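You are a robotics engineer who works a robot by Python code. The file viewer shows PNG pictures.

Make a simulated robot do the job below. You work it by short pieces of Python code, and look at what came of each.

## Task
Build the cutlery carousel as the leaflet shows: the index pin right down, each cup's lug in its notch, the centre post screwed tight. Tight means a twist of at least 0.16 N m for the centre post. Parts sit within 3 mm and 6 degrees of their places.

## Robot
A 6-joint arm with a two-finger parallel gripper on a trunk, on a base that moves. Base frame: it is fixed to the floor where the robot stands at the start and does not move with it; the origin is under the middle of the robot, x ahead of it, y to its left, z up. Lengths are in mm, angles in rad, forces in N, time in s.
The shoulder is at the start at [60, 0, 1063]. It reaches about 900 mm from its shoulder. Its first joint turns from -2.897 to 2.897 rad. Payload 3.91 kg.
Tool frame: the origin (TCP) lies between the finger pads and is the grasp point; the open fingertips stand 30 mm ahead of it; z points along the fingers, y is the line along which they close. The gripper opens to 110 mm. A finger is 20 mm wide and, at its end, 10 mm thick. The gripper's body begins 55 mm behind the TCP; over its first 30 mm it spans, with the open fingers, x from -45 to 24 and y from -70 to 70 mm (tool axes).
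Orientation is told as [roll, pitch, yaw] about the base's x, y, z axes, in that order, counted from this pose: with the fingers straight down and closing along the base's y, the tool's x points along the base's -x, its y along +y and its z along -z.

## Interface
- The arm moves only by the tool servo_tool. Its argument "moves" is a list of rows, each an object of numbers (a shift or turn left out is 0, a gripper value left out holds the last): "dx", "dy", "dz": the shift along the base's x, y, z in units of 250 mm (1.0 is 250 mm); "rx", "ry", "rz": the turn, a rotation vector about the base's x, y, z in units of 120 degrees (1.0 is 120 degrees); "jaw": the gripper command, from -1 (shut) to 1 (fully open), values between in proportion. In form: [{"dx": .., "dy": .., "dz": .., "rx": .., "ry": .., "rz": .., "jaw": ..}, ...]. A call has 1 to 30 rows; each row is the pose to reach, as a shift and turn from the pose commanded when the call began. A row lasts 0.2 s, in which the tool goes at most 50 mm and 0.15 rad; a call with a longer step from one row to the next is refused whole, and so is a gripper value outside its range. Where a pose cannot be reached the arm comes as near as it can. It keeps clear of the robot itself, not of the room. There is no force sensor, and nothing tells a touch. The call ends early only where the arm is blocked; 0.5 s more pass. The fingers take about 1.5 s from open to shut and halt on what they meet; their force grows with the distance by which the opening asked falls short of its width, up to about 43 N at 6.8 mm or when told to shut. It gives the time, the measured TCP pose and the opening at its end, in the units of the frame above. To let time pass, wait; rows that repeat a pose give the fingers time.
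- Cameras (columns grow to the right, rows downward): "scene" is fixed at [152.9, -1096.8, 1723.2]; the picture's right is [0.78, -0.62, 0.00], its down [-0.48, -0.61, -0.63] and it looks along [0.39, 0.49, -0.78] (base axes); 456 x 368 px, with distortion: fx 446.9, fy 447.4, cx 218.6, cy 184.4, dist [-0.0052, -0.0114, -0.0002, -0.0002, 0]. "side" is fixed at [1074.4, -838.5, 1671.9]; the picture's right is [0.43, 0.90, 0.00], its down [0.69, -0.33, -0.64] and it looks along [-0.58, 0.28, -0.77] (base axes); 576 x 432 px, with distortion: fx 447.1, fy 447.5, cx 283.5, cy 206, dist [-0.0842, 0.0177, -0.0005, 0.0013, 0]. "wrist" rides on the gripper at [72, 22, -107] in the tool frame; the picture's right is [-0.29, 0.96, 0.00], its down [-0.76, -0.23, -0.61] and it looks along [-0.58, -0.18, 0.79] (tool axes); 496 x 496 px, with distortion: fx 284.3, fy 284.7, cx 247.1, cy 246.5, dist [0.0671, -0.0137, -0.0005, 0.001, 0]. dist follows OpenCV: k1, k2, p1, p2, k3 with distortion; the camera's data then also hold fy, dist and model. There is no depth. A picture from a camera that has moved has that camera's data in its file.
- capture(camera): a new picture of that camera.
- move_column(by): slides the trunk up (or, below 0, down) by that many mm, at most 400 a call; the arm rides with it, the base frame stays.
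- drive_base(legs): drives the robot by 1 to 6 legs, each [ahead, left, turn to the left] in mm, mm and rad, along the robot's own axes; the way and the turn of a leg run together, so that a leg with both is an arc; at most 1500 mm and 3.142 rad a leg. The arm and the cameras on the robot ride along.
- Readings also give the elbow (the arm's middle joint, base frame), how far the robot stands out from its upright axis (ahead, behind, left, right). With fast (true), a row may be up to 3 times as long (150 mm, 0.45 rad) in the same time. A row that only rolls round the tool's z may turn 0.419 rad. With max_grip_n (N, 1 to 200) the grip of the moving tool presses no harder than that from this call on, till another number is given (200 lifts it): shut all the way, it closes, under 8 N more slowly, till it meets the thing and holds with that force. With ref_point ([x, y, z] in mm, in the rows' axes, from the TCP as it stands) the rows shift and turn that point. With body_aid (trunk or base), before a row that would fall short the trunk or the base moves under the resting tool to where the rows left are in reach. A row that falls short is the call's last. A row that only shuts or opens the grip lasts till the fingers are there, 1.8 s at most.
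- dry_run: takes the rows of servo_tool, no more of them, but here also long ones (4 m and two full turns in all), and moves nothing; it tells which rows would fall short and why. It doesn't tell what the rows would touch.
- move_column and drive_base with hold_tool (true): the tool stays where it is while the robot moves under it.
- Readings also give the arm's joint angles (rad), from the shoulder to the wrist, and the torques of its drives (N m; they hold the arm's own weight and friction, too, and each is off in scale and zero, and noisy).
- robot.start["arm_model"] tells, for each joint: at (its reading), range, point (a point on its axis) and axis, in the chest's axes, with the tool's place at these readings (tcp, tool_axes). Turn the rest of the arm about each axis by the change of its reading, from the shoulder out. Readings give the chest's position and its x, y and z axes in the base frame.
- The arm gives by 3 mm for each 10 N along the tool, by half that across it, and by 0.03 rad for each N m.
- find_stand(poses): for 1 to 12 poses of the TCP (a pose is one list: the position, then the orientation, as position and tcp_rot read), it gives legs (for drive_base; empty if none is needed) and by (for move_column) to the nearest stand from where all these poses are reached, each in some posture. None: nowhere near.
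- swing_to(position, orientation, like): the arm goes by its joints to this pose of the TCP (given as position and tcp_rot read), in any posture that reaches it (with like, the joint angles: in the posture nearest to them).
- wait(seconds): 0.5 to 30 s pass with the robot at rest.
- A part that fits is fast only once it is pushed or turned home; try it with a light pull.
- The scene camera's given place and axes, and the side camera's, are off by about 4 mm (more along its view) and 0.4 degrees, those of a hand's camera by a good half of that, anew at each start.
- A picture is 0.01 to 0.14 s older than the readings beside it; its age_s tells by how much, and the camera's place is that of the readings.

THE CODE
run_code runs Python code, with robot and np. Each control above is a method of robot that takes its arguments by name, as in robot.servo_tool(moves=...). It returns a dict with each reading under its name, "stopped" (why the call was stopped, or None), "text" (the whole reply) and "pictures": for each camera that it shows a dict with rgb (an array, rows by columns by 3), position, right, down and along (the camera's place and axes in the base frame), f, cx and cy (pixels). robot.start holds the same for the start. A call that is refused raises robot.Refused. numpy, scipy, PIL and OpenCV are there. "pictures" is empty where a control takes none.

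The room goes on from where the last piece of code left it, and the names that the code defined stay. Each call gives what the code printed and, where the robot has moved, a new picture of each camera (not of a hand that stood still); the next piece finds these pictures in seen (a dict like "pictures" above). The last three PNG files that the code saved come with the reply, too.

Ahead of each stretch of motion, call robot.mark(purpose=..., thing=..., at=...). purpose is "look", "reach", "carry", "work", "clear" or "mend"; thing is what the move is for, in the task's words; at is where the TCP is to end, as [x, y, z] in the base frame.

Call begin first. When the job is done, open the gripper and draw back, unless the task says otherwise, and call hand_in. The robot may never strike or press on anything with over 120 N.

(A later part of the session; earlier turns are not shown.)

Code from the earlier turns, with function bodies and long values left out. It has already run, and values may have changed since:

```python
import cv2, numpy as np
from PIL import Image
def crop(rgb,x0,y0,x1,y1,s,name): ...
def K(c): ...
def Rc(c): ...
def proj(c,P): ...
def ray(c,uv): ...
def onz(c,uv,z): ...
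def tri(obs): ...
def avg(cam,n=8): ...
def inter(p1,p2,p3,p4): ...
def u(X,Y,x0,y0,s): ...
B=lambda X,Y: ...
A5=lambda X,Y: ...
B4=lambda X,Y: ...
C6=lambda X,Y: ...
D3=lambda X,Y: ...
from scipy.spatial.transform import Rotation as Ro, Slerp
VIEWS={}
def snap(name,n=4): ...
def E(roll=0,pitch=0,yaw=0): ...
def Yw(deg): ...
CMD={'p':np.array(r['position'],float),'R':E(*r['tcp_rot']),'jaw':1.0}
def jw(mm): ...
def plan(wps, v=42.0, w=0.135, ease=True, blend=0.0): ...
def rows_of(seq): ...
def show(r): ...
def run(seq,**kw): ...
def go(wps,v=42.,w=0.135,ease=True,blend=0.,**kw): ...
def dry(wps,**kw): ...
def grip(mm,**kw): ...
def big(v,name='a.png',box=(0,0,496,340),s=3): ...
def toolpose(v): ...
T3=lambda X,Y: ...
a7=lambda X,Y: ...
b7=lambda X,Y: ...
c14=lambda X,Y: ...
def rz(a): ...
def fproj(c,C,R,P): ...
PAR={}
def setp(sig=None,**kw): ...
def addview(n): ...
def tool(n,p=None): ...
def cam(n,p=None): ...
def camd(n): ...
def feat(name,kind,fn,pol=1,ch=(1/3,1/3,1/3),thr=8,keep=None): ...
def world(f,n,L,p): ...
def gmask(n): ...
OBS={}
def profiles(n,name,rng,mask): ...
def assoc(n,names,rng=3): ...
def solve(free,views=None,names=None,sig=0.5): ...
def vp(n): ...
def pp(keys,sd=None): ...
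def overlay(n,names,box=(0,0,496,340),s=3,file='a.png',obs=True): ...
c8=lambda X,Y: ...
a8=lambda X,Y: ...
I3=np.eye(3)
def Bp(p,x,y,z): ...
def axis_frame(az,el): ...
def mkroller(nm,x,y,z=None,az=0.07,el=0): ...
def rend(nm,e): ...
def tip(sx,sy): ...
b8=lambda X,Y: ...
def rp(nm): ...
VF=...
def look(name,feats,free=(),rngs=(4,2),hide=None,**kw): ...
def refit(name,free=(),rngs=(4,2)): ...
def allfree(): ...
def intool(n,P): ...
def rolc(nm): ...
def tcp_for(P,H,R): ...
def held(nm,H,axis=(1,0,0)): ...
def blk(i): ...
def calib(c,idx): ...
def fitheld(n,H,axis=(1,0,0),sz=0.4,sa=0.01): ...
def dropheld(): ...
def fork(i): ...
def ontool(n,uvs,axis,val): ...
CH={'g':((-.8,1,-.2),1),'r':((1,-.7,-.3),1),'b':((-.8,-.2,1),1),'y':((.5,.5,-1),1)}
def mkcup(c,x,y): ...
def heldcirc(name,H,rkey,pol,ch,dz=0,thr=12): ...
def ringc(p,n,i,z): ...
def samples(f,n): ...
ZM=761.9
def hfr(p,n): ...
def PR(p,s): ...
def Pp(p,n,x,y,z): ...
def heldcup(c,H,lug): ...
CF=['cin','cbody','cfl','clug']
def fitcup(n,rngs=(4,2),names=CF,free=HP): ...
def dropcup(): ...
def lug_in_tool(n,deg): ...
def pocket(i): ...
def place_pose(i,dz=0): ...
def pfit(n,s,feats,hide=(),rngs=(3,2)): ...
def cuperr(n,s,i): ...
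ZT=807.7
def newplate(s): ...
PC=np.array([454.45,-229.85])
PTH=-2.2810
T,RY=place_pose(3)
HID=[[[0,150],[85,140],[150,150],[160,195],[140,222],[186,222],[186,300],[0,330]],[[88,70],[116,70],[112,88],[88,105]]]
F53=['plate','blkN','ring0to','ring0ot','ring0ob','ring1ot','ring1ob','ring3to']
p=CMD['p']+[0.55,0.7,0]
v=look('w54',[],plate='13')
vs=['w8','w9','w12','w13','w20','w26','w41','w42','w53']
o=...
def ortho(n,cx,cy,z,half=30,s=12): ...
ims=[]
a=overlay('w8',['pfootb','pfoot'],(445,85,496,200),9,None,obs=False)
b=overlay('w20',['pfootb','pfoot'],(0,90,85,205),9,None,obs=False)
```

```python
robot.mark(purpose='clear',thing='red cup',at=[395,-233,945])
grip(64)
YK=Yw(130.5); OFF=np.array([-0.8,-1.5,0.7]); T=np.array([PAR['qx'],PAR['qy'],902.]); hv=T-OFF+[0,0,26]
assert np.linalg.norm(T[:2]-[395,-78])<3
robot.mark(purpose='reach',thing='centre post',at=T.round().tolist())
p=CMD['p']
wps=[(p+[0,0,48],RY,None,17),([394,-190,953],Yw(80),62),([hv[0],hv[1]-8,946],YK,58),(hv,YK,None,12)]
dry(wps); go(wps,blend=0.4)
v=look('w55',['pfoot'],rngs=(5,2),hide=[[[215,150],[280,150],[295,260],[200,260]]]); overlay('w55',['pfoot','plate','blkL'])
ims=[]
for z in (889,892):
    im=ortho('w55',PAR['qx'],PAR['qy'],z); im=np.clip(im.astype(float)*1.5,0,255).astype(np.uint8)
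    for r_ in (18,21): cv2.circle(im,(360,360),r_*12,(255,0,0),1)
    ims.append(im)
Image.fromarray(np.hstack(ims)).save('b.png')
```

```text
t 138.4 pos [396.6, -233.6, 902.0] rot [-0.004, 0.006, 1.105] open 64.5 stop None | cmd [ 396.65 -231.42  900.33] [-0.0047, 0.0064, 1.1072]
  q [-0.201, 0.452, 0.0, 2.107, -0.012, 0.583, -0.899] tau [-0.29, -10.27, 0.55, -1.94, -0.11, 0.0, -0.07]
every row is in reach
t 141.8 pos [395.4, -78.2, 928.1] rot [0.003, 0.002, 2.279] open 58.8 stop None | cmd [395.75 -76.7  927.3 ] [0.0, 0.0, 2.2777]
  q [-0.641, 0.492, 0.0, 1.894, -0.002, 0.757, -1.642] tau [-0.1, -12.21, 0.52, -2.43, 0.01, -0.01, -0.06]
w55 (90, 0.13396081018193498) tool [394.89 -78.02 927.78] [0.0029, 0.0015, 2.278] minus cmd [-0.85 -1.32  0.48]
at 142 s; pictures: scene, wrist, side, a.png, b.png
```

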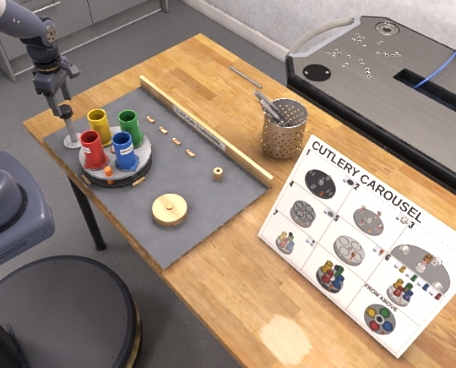

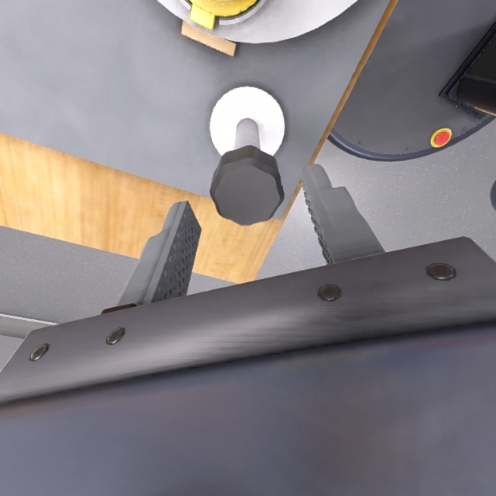

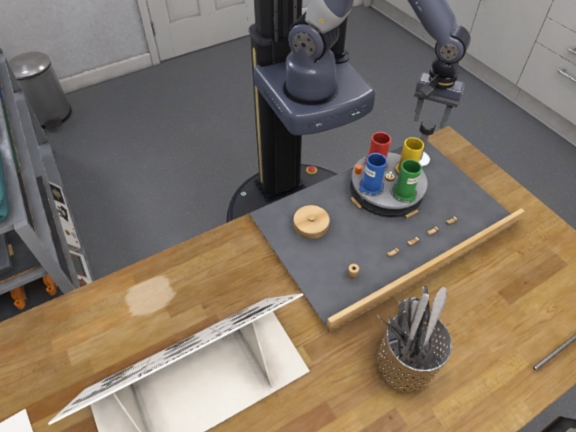

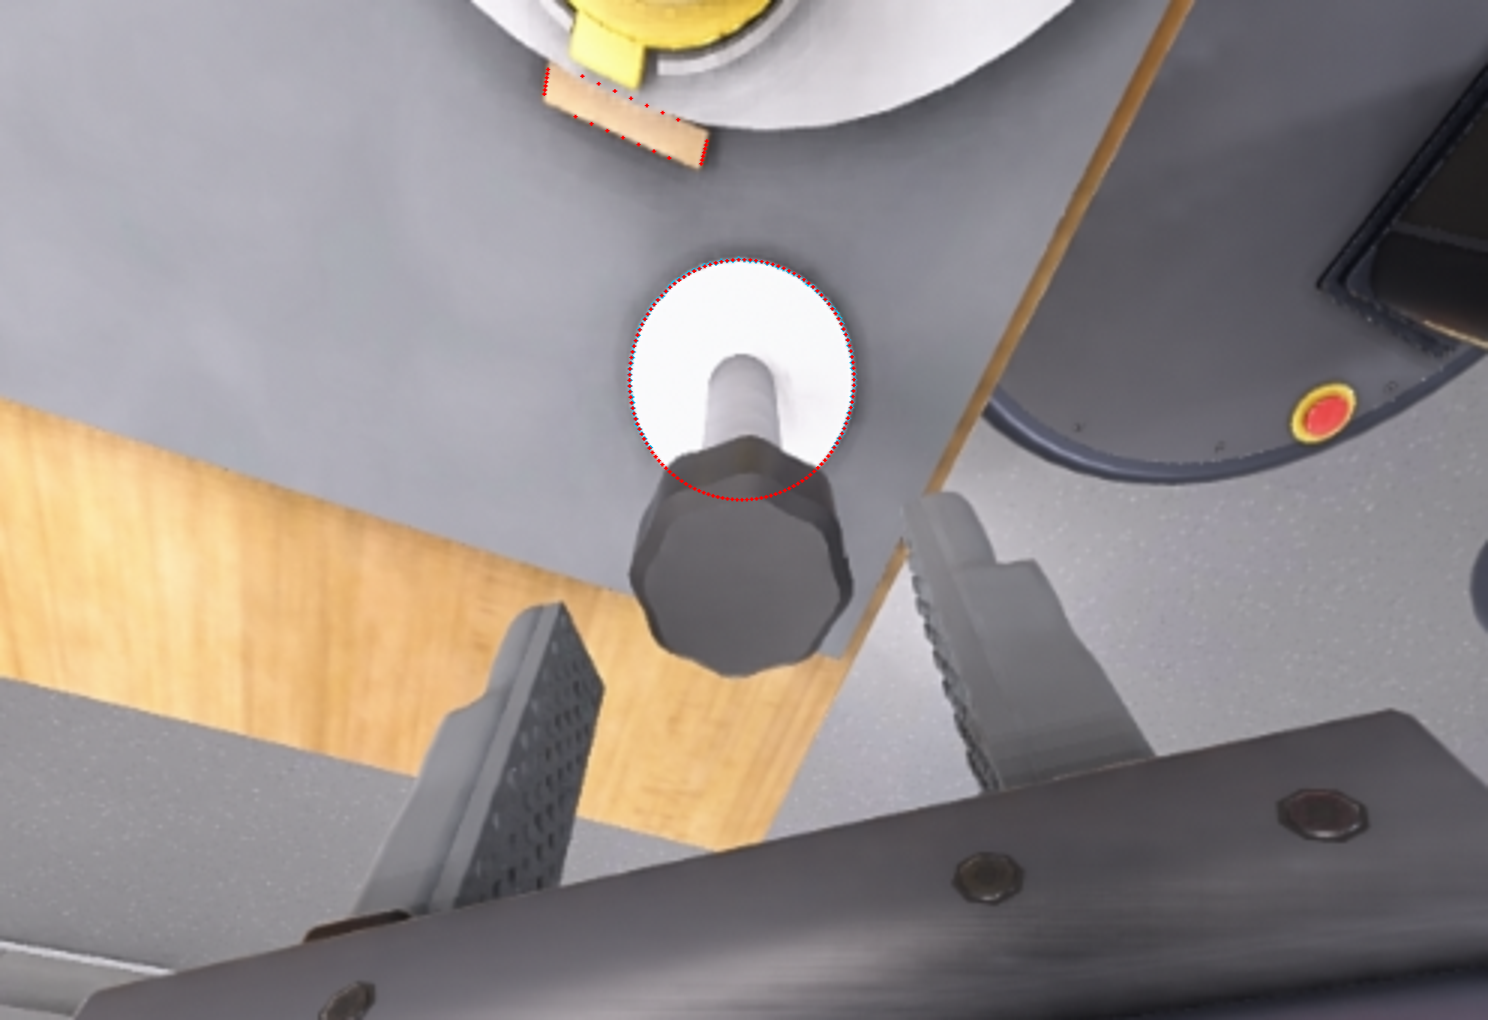

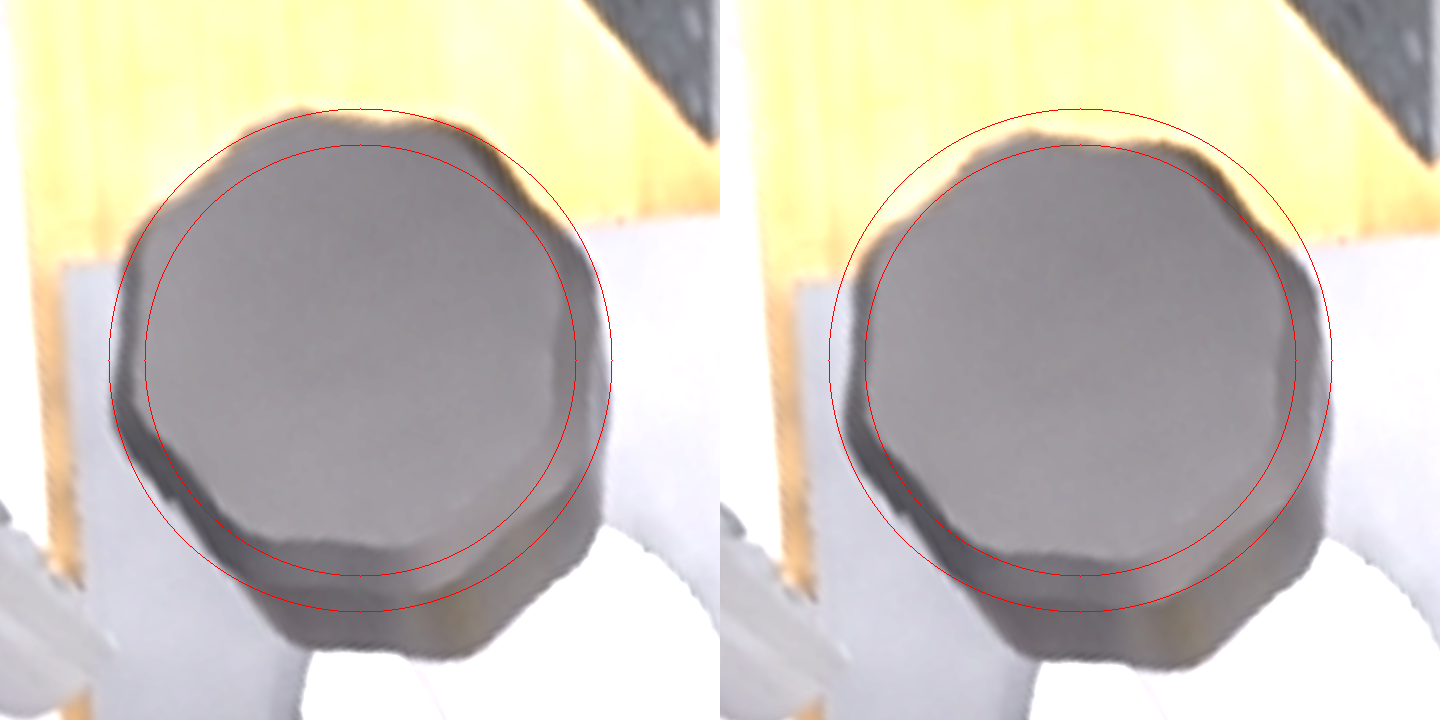

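```python
YK=Yw(130.8); t,R=tool('w55'); p=CMD['p']+(T-t)*[.8,.8,1]+[0,0,-.4]
go([(p,YK,50)],v=11)
grip(0,max_grip_n=35)
setp(0.4,px14=PC[0],py14=PC[1],zt14=ZT); setp(.003,pth14=PTH)
v=look('w56',['blkL','plate'],plate='14'); 
HF=intool('w56',[PAR['qx'],PAR['qy'],PAR['qzf']]); HK=intool('w56',[PAR['qx'],PAR['qy'],892.]); print(HF,HK)
def heldpost(HF,HK):
    setp(1.5,fx=HF[0],fy=HF[1]); setp(.3,fzz=HF[2]); setp(1.0,kkx=HK[0],kky=HK[1]); setp(.3,kkz=HK[2]); setp(.15,kph=0.0); setp(.5,kr=19.8,kamp=.6)
def postfr(p,n):
    t,R=tool(n,p); f=t+R@[p['fx'],p['fy'],p['fzz']]; k=t+R@[p['kkx'],p['kky'],p['kkz']]; z=(f-k)/np.linalg.norm(f-k); y=np.cross(z,R[:,0]); y/=np.linalg.norm(y)
    return f,k,np.c_[np.cross(y,z),y,z]
feat('hfoot','circ',lambda p,n:(postfr(p,n)[0],postfr(p,n)[2],np.array([p['qr'],p['qr'],0])),0,thr=12,keep=lambda L:L[:,0]*.954+L[:,1]*.3>-.35)
feat('hshaft','cyl',lambda p,n:(postfr(p,n)[0]-postfr(p,n)[2][:,2]*25,postfr(p,n)[2],np.array([p['qs'],p['qs'],25])),0,thr=8,keep=lambda L:L[:,2]>0)
heldpost(HF,HK)
def fitpost(n,names=('hfoot','hshaft')):
    for rng in (3,2):
        assoc(n,names,rng); o=solve(['fx','fy','fzz'],views=[n],names=names)
    pp(['fx','fy','fzz'],o[2]); f,k,A=postfr(PAR,n); print(o[:2],'foot top',f,'knob',k,'axis',np.round(A[:,2],4).tolist()); return f,k,A
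def droppost():
    for k in [k for k in OBS if k[1] in ('hfoot','hshaft')]: OBS.pop(k)
fitpost('w56'); overlay('w56',['hfoot','hshaft'],(170,70,330,270),5); droppost()
def ortho_tool(n,z,half=30,s=12):
    g=(np.arange(2*half*s)+.5)/s-half; X,Y=np.meshgrid(g,g); t,R=tool(n); P=np.c_[-Y.ravel(),X.ravel(),np.full(X.size,z)]@R.T+t
    uv=fproj(VIEWS[n],*cam(n),P).reshape(*X.shape,2).astype(np.float32)
    im=np.clip(cv2.remap(VIEWS[n]['rgb'],uv[...,0],uv[...,1],cv2.INTER_CUBIC)*1.5,0,255).astype(np.uint8)
    cv2.circle(im,(half*s,half*s),18*s,(255,0,0),1); return im
Image.fromarray(ortho_tool('w56',HK[2])).save('b.png')
```

```text
t 142.9 pos [395.0, -76.7, 900.8] rot [0.005, 0.004, 2.279] open 50.7 stop None | cmd [395.79 -76.84 901.12] [0.0, 0.0, 2.2829]
  q [-0.646, 0.559, 0.0, 1.904, -0.005, 0.684, -1.635] tau [-0.37, -12.78, 0.4, -1.98, -0.04, -0.04, -0.13]
t 143.7 pos [394.5, -78.9, 903.2] rot [-0.002, 0.003, 2.282] open 40.8 stop None | cmd [395.79 -76.84 901.12] [0.0, 0.0, 2.2829]
  q [-0.644, 0.553, 0.0, 1.909, -0.003, 0.675, -1.639] tau [-0.32, -12.69, 0.78, -1.96, -0.09, 0.18, -0.09]
w56 (42, 0.1442514770754795) tool [394.52 -77.92 902.9 ] [-0.0025, 0.0037, 2.2816] minus cmd [-1.28 -1.08  1.78]
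[ -0.01   0.19 136.58] [ 0.45 -0.12 10.9 ]
fx=-0.46±0.07  fy=0.44±0.05  fzz=136.45±0.26
(129, 0.15874768950766174) foot top [394.46 -78.02 766.44] knob [394.95 -78.2  892.  ] axis [-0.0039, 0.0014, -1.0]
at 144 s; pictures: scene, wrist, side, a.png, b.png
```

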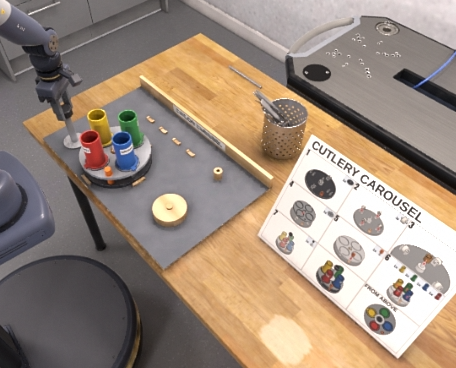

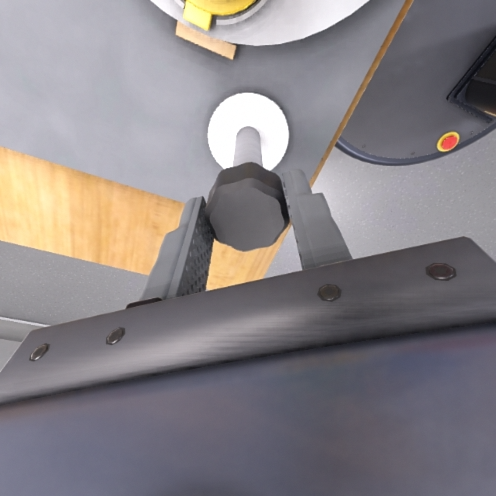

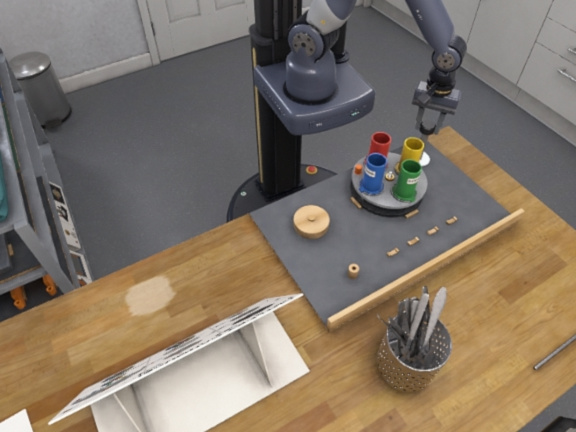

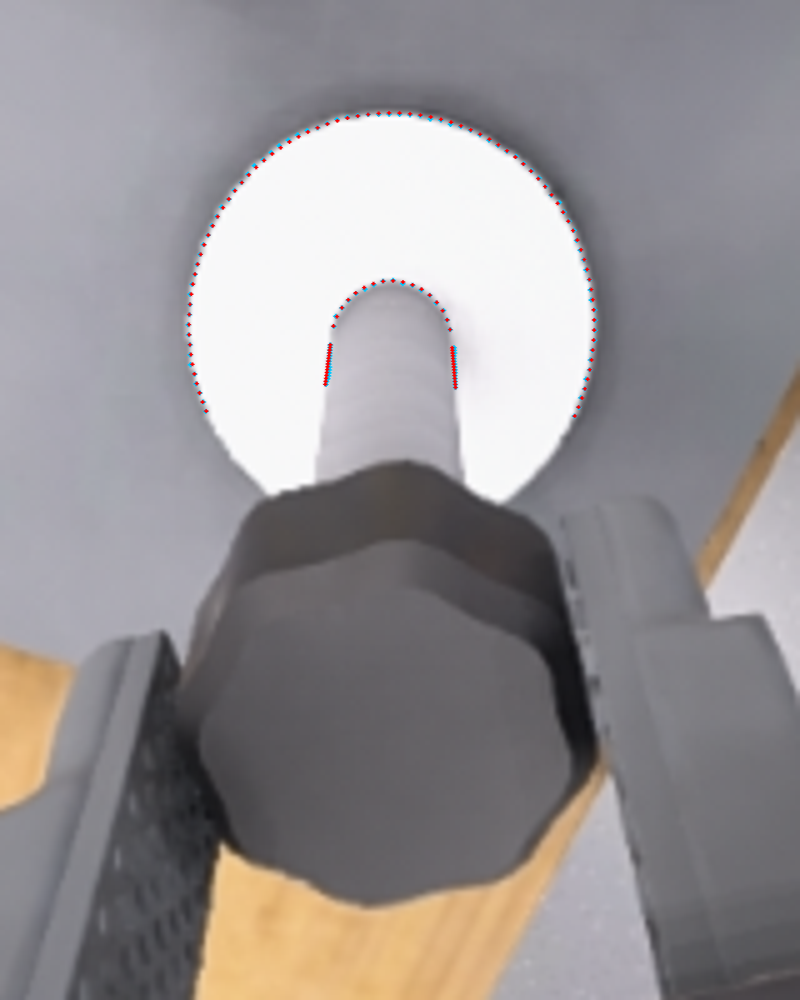

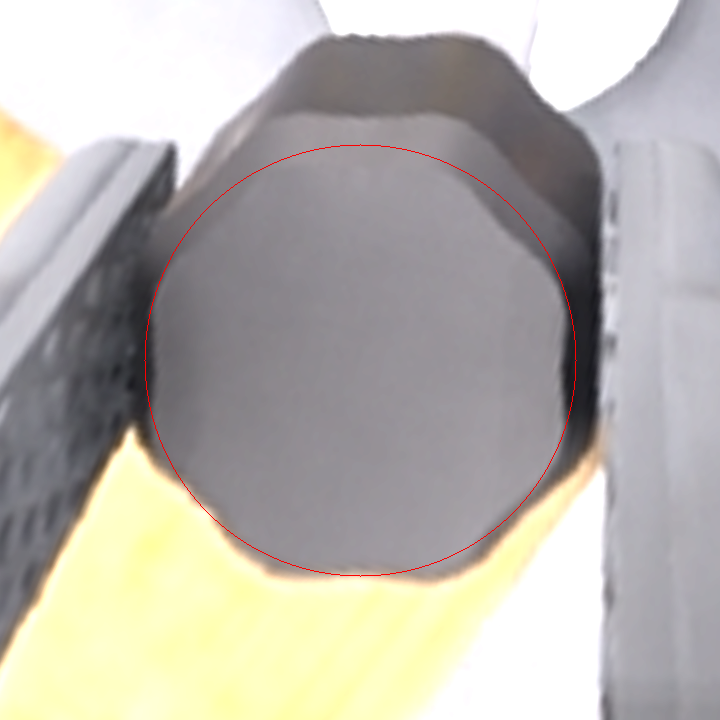

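```python
YS=Yw(174); OFF=np.array([-0.8,-1.3,0.8]); HB=np.array([-0.3,0.3,141.0])
hv=tcp_for([454.1,-229.7,902.3+5],HB,YS)-OFF; print(hv)
robot.mark(purpose='carry',thing='centre post onto the stud',at=[454,-230,969])
p=CMD['p']
wps=[(p+[0,0,25],YK,None,18),([398,-86,1020],Yw(145)),([408,-112,1060],Yw(155)),([450,-218,1060],YS,None,32),(hv,YS,None,10)]
dry(wps); r=go(wps,blend=0.5); print(r['text'])
CN={'b':0,'g':1,'y':2,'r':3}
setp(0.5,zT=902.3)
for c,i in CN.items():
    q=pocket(i)[0]; setp(1.0,**{'T'+c+'x':q[0],'T'+c+'y':q[1]})
    feat('T'+c+'o','circ',lambda p,n,c=c:(np.array([p['T'+c+'x'],p['T'+c+'y'],p['zT']]),I3,np.array([p['rC'],p['rC'],0])),1,ch=CH[c][0],thr=10)
    feat('T'+c+'i','circ',lambda p,n,c=c:(np.array([p['T'+c+'x'],p['T'+c+'y'],p['zT']]),I3,np.array([p['rCi'],p['rCi'],0])),-1,thr=12)
TOPS=['T'+c+k for c in CN for k in 'oi']
v=look('w57',[],plate='14'); overlay('w57',TOPS+['hfoot','plate'],(100,0,400,280),4.5,obs=False); big(v,'b.png')
```

```text
[ 455.23 -228.13 1047.5 ]
every row is in reach
t 146.5 pos [453.6, -228.7, 1047.5] rot [0.006, 0.002, 3.039] open 40.8 stop None | cmd [ 455.23 -228.13 1047.5 ] [0.0, 0.0, 3.0369]
  q [-0.18, 0.241, 0.0, 1.773, -0.005, 1.127, -2.862] tau [-0.29, -9.94, 0.65, -4.01, -0.1, -0.02, -0.04]
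clock: 146.5
position: [453.6, -228.7, 1047.5]
tcp_rot: [0.006, 0.002, 3.039]
opening: 40.8
joint angles: [-0.18, 0.241, 0.0, 1.773, -0.005, 1.127, -2.862]
joint torques: [-0.29, -9.94, 0.65, -4.01, -0.1, -0.02, -0.04]
elbow: [165.8, -278.9, 1425.3]
joints allow a turn about the tool's z of: [5.76, 0.0]
trunk travel left (down, up): [-503.0, 87.0]
robot x, y, heading: [50.7, -290.4, -0.009]
stands out: [500.0, 296.0, 296.0, 296.0]
chest position: [49.9, -288.9, 1062.8]
chest axes: [[1.0, -0.0048, -0.0004], [0.0048, 1.0, -0.0005], [0.0004, 0.0005, 1.0]]
at 146 s; pictures: scene, wrist, side, a.png, b.png
```

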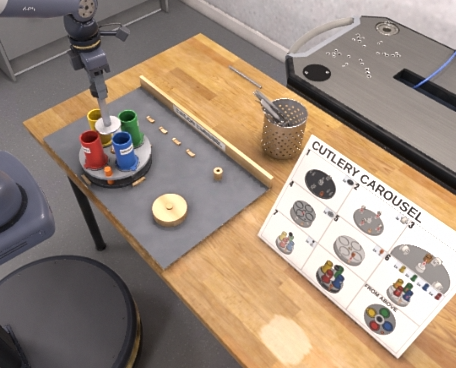

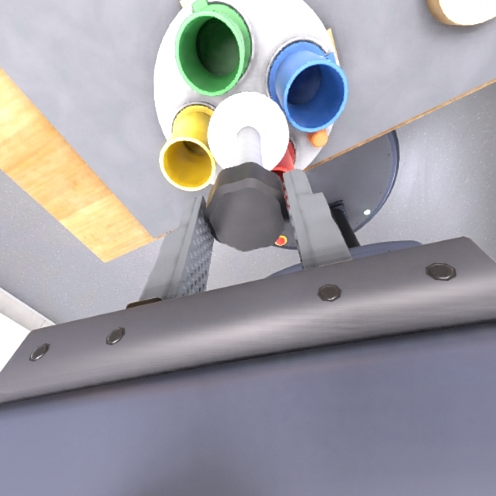

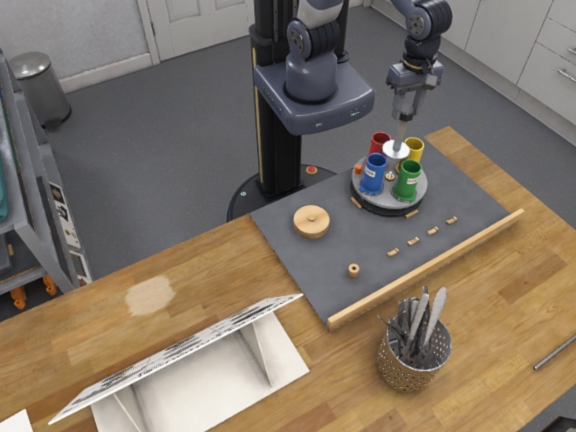

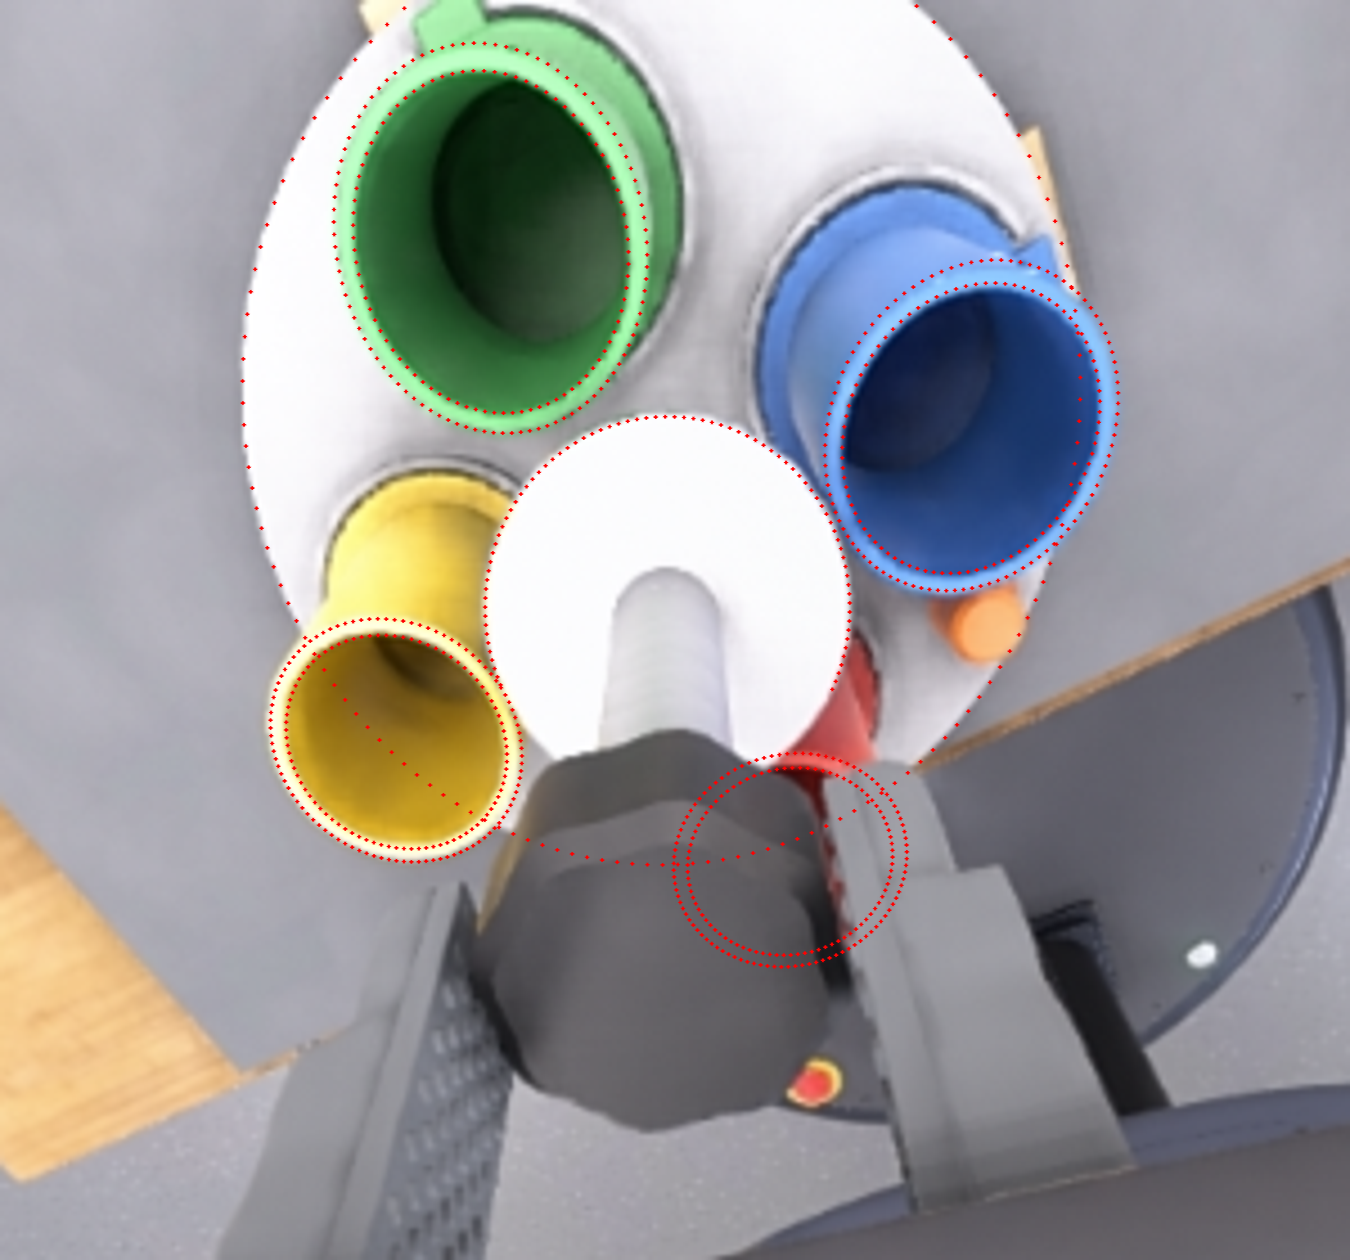

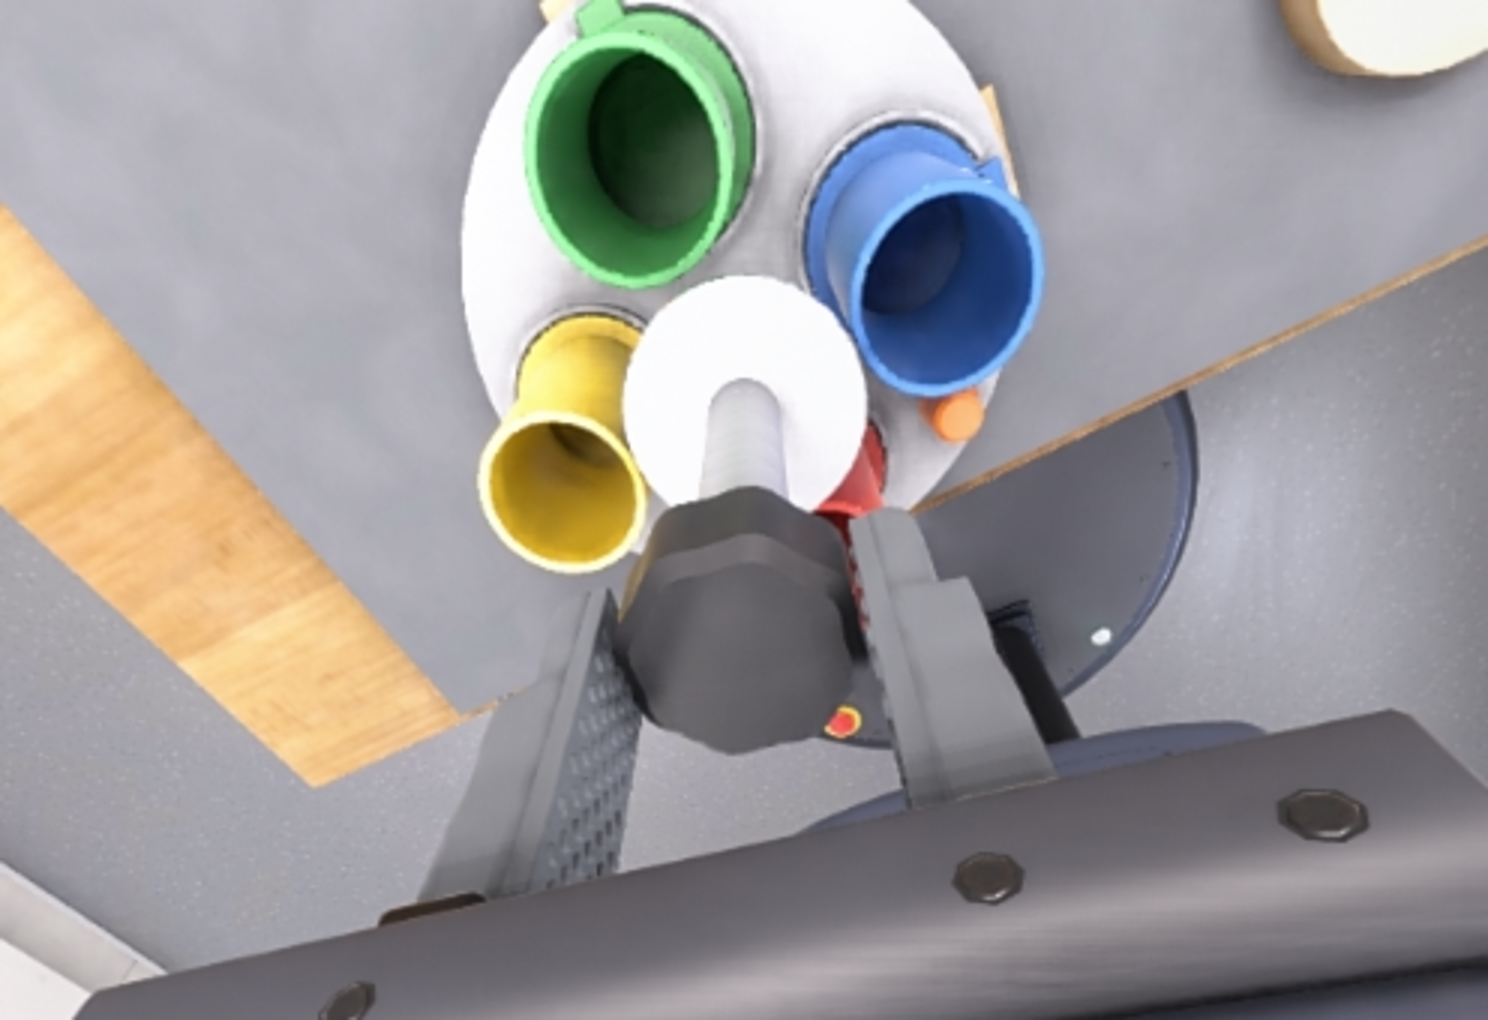

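```python
POSTHIDE=[[[205,168],[250,160],[285,172],[290,255],[200,255]]]
TP=['T'+c+k for c in CN for k in 'xy']+['zT']
setp(0.25,px14=454.45,py14=-229.8,zt14=807.65)
VIEWS['w57']['hide']=POSTHIDE+[[[155,138],[216,138],[216,192],[155,192]]]*0
VF['w57']=TOPS+['plate']; refit('w57',TP+['px14','py14','zt14'],rngs=(3,2)); VIEWS['w57']['hide']=[]
for c,i in CN.items(): print(c,np.array([PAR['T'+c+'x'],PAR['T'+c+'y']])-pocket(i)[0][:2])
f,k,A=fitpost('w57'); droppost(); b=f+A[:,2]*4.4
print('foot bottom',b,'gaps',{c:round(np.hypot(PAR['T'+c+'x']-b[0],PAR['T'+c+'y']-b[1])-25-33.5,2) for c in CN})
```

```text
w57 (466, 0.13426533812596636) tool [ 453.51 -229.13 1047.44] [0.0059, 0.0011, 3.0391] minus cmd [-1.72 -1.   -0.06]
Tbx=458.18±0.24  Tby=-289.37±0.23  Tgx=514.01±0.23  Tgy=-225.53±0.23  Tyx=450.52±0.25  Tyy=-170.14±0.24  Trx=395.08±0.48  Try=-234.72±0.88  zT=902.54±0.31  px14=454.48±0.21  py14=-229.76±0.22  zt14=807.61±0.22
b [-0.78  0.31]
g [-0.27 -0.19]
y [ 0.58 -0.12]
r [ 0.46 -0.37]
fx=-0.04±0.07  fy=0.63±0.05  fzz=136.29±0.26
(129, 0.15111379316737922) foot top [ 453.47 -230.57  911.15] knob [ 453.98 -229.12 1036.54] axis [-0.004, -0.0115, -0.9999]
foot bottom [ 453.45 -230.62  906.75] gaps {'b': np.float64(0.44), 'g': np.float64(2.27), 'y': np.float64(2.05), 'r': np.float64(0.01)}
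at 146 s; pictures: none, as the robot has not moved
```

```python
p=CMD['p']+[0.6,0.6,0]
go([(p+[0,0,-1.5],YS,None,1.7),(p+[0,0,-9],YS,None,3)],ease=False)
v=look('w58',TOPS+['plate'],plate='14',hide=POSTHIDE); v['hide']=[]
f,k,A=fitpost('w58'); droppost(); b=f+A[:,2]*4.4
print('foot bottom',b,'gaps',{c:round(float(np.hypot(PAR['T'+c+'x']-b[0],PAR['T'+c+'y']-b[1])-25-33.5),2) for c in CN})
overlay('w58',TOPS+['hfoot'],(140,0,360,210),5,obs=False);
```

```text
t 147.5 pos [454.6, -227.8, 1038.0] rot [0.006, 0.002, 3.039] open 40.8 stop None | cmd [ 455.83 -227.53 1038.5 ] [0.0, 0.0, 3.0369]
  q [-0.182, 0.257, 0.0, 1.784, -0.005, 1.101, -2.859] tau [-0.79, -10.27, 1.0, -3.85, -0.12, 0.04, 0.03]
w58 (457, 0.14490962944910946) tool [ 454.62 -228.69 1038.8 ] [0.0053, 0.0011, 3.0387] minus cmd [-1.21 -1.16  0.3 ]
fx=-0.10±0.07  fy=0.55±0.05  fzz=136.31±0.26
(128, 0.1733069022172517) foot top [ 454.54 -229.96  902.5 ] knob [ 455.08 -228.68 1027.9 ] axis [-0.0043, -0.0102, -0.9999]
foot bottom [ 454.52 -230.01  898.1 ] gaps {'b': 0.97, 'g': 1.15, 'y': 1.5, 'r': 1.13}
at 148 s; pictures: scene, wrist, side, a.png
```

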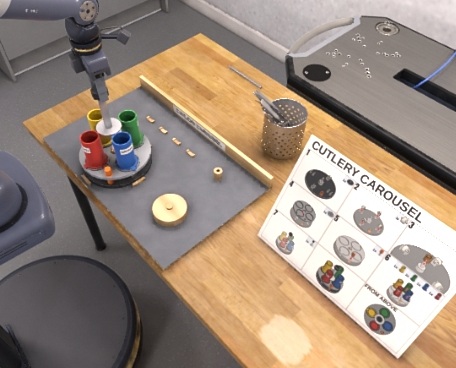

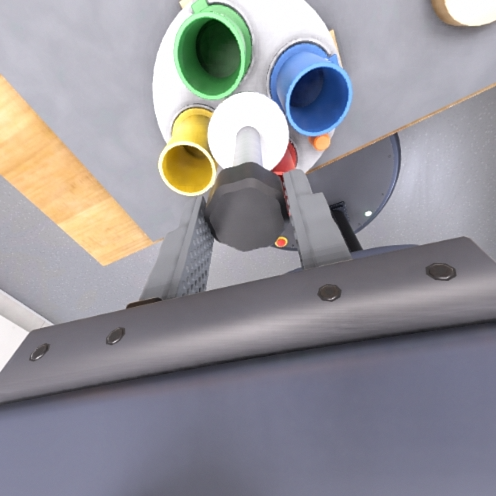

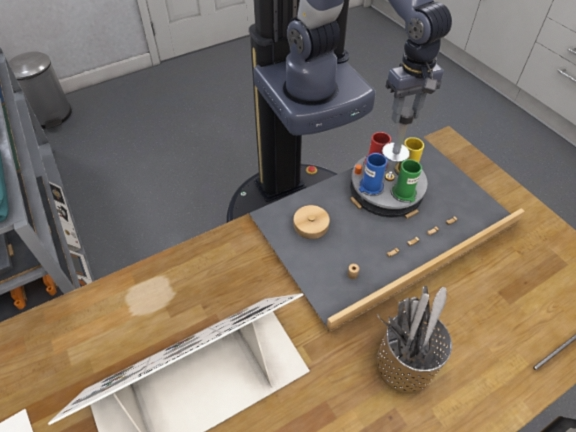

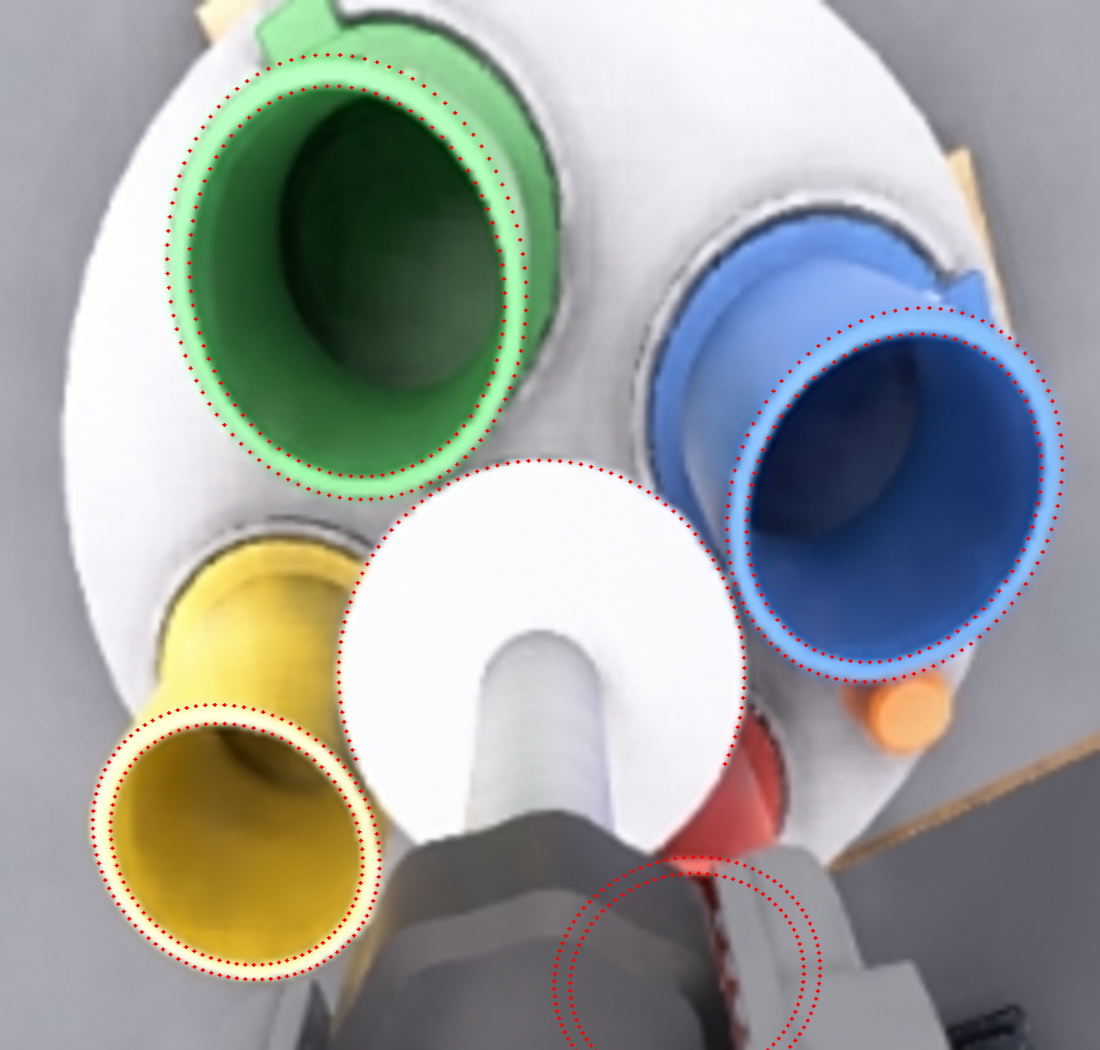

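```python
p=CMD['p']+[-0.4,0.1,-67]
go([(p,YS)],v=12)
v=look('w59',TOPS+['plate'],plate='14',hide=POSTHIDE); v['hide']=[]
f,k,A=fitpost('w59'); droppost(); b=f+A[:,2]*4.4
print('foot bottom',b,'stud',Bp(PAR,0,0,PAR['zs']))
overlay('w59',TOPS+['hfoot','plate'],(100,0,400,280),4,obs=False);
```

```text
t 149.2 pos [455.4, -229.0, 974.1] rot [0.006, 0.0, 3.039] open 40.8 stop None | cmd [ 455.43 -227.43  971.5 ] [0.0, 0.0, 3.0369]
  q [-0.18, 0.379, 0.0, 1.873, -0.007, 0.892, -2.859] tau [0.49, -11.71, 0.72, -3.14, -0.02, -0.02, -0.19]
w59 (471, 0.13452384635693723) tool [ 454.16 -228.84  972.92] [0.0063, -0.0006, 3.0386] minus cmd [-1.27 -1.41  1.42]
fx=-0.16±0.09  fy=0.57±0.05  fzz=136.42±0.26
(114, 0.198400998399686) foot top [ 453.79 -230.24  836.5 ] knob [ 454.61 -228.84  962.02] axis [-0.0066, -0.0112, -0.9999]
foot bottom [ 453.76 -230.29  832.1 ] stud [ 453.79 -229.55  827.73]
at 149 s; pictures: scene, wrist, side, a.png
```

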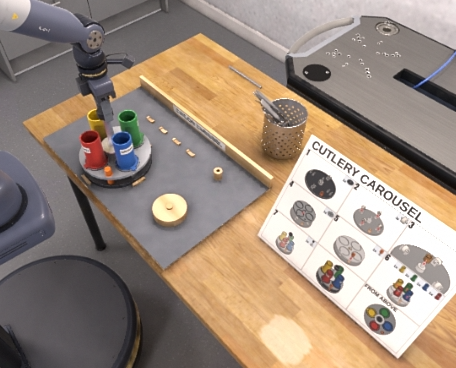

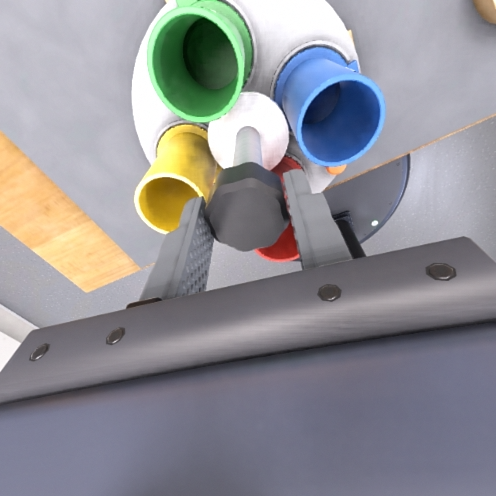

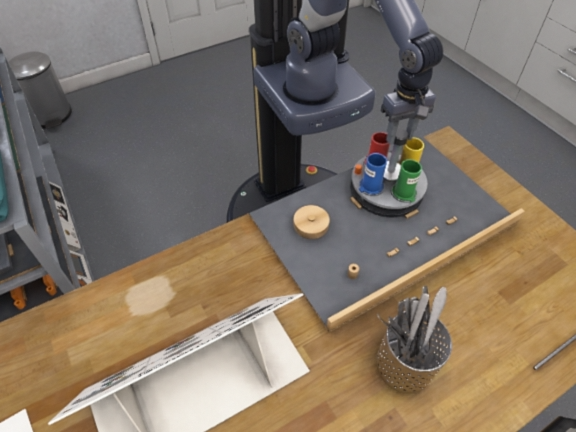

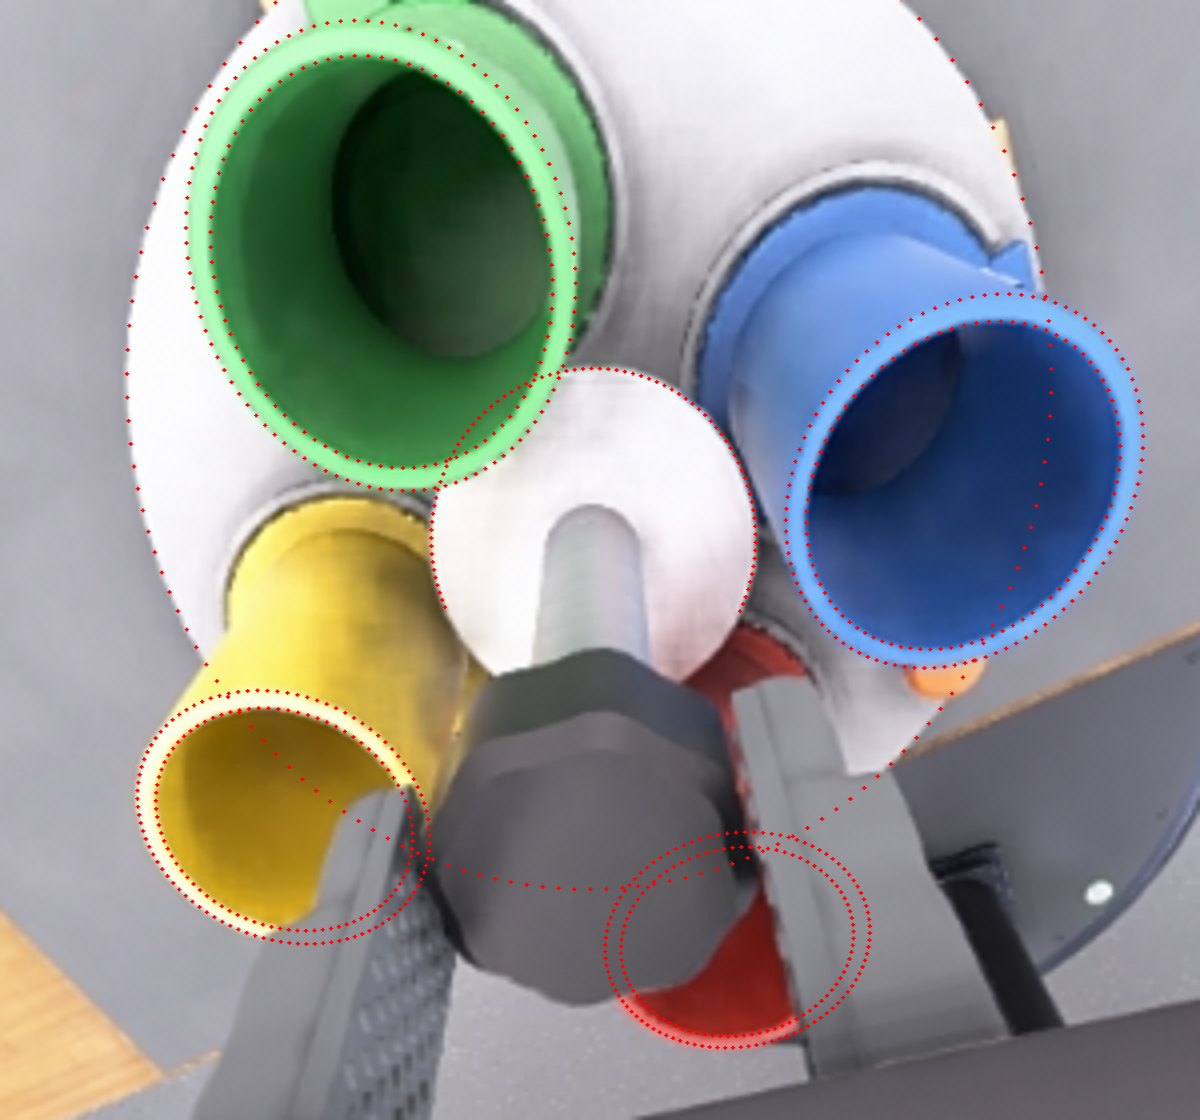

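```python
TILT=Ro.from_rotvec([-0.005,0,0])   # in the yawed frame: takes out the post's lean in the hand
YS=Yw(174)*TILT
p=CMD['p']+[-0.1,-0.2,0]
go([(p+[0,0,-2],YS,None,2),(p+[0,0,-10],YS,None,2.7)],ease=False)
def postlook(n):
    v=look(n,TOPS+['plate'],plate='14',hide=POSTHIDE); v['hide']=[]
    f,k,A=fitpost(n); droppost(); b=f+A[:,2]*4.4; print('foot bottom',b); return v
v=postlook('w60')
Image.fromarray(np.hstack([ortho_tool(n,HK[2]) for n in ('w59','w60')])).save('a.png')
```

```text
t 150.4 pos [453.7, -228.8, 961.1] rot [-0.001, 0.002, 3.038] open 40.8 stop None | cmd [ 455.33 -227.63  961.5 ] [-0.005, 0.0, 3.0369]
  q [-0.176, 0.4, 0.0, 1.885, 0.0, 0.853, -2.868] tau [-0.3, -11.64, 0.79, -3.49, -0.03, -0.07, -0.08]
w60 (470, 0.1747395001991622) tool [ 454.37 -228.99  962.1 ] [-0.0, 0.0032, 3.0388] minus cmd [-0.96 -1.35  0.6 ]
fx=-0.66±0.10  fy=0.50±0.05  fzz=136.42±0.26
(107, 0.14967123101201918) foot top [ 454.09 -229.46  825.68] knob [ 454.86 -228.91  951.2 ] axis [-0.0061, -0.0043, -1.0]
foot bottom [ 454.06 -229.48  821.28]
at 150 s; pictures: scene, wrist, side, a.png
```

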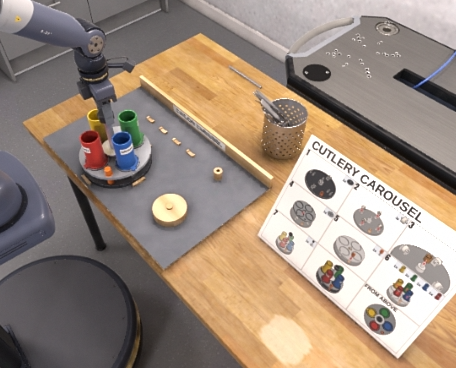

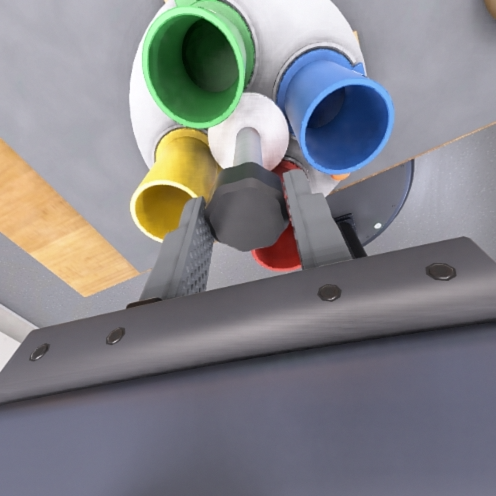

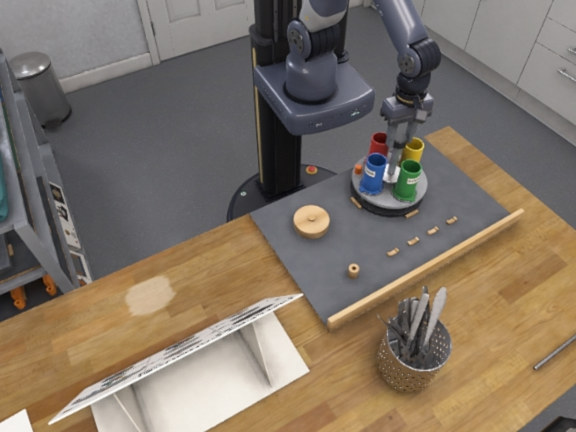

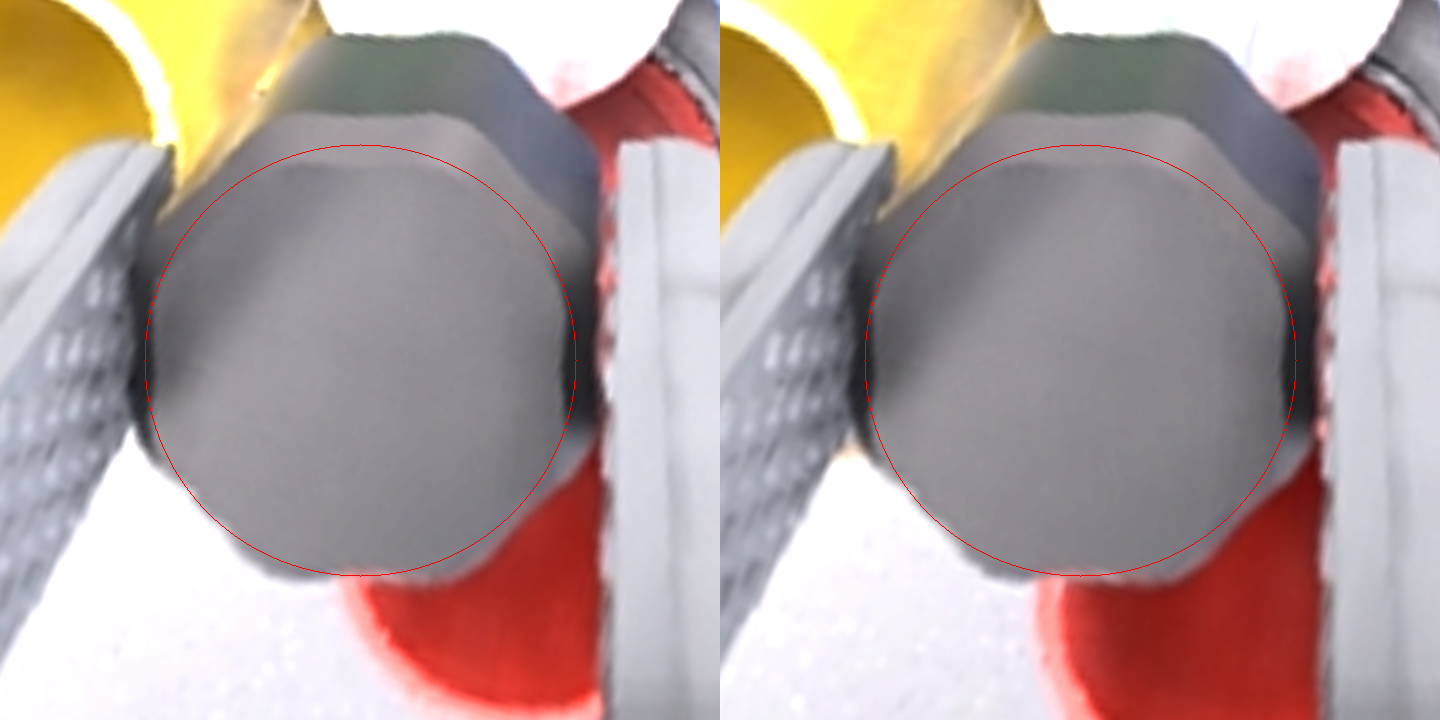

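```python
go([(CMD['p']+[0,0,-5],YS,None,1.7)],ease=False)
v=postlook('w61')
```

```text
t 151.2 pos [453.9, -229.2, 960.1] rot [-0.002, 0.002, 3.038] open 40.9 stop None | cmd [ 455.33 -227.63  956.5 ] [-0.005, 0.0, 3.0369]
  q [-0.175, 0.405, 0.0, 1.887, 0.002, 0.848, -2.869] tau [1.13, -7.68, 0.78, -2.33, -0.4, -0.66, -0.12]
w61 (463, 0.1628457309214222) tool [ 453.83 -229.38  960.56] [-0.0008, 0.0024, 3.0387] minus cmd [-1.5  -1.75  4.06]
fx=-0.33±0.09  fy=0.28±0.05  fzz=136.46±0.26
(110, 0.17807425904354648) foot top [ 453.8  -229.55  824.1 ] knob [ 454.31 -229.3   949.66] axis [-0.004, -0.0021, -1.0]
foot bottom [ 453.79 -229.56  819.7 ]
at 151 s; pictures: scene, wrist, side
```

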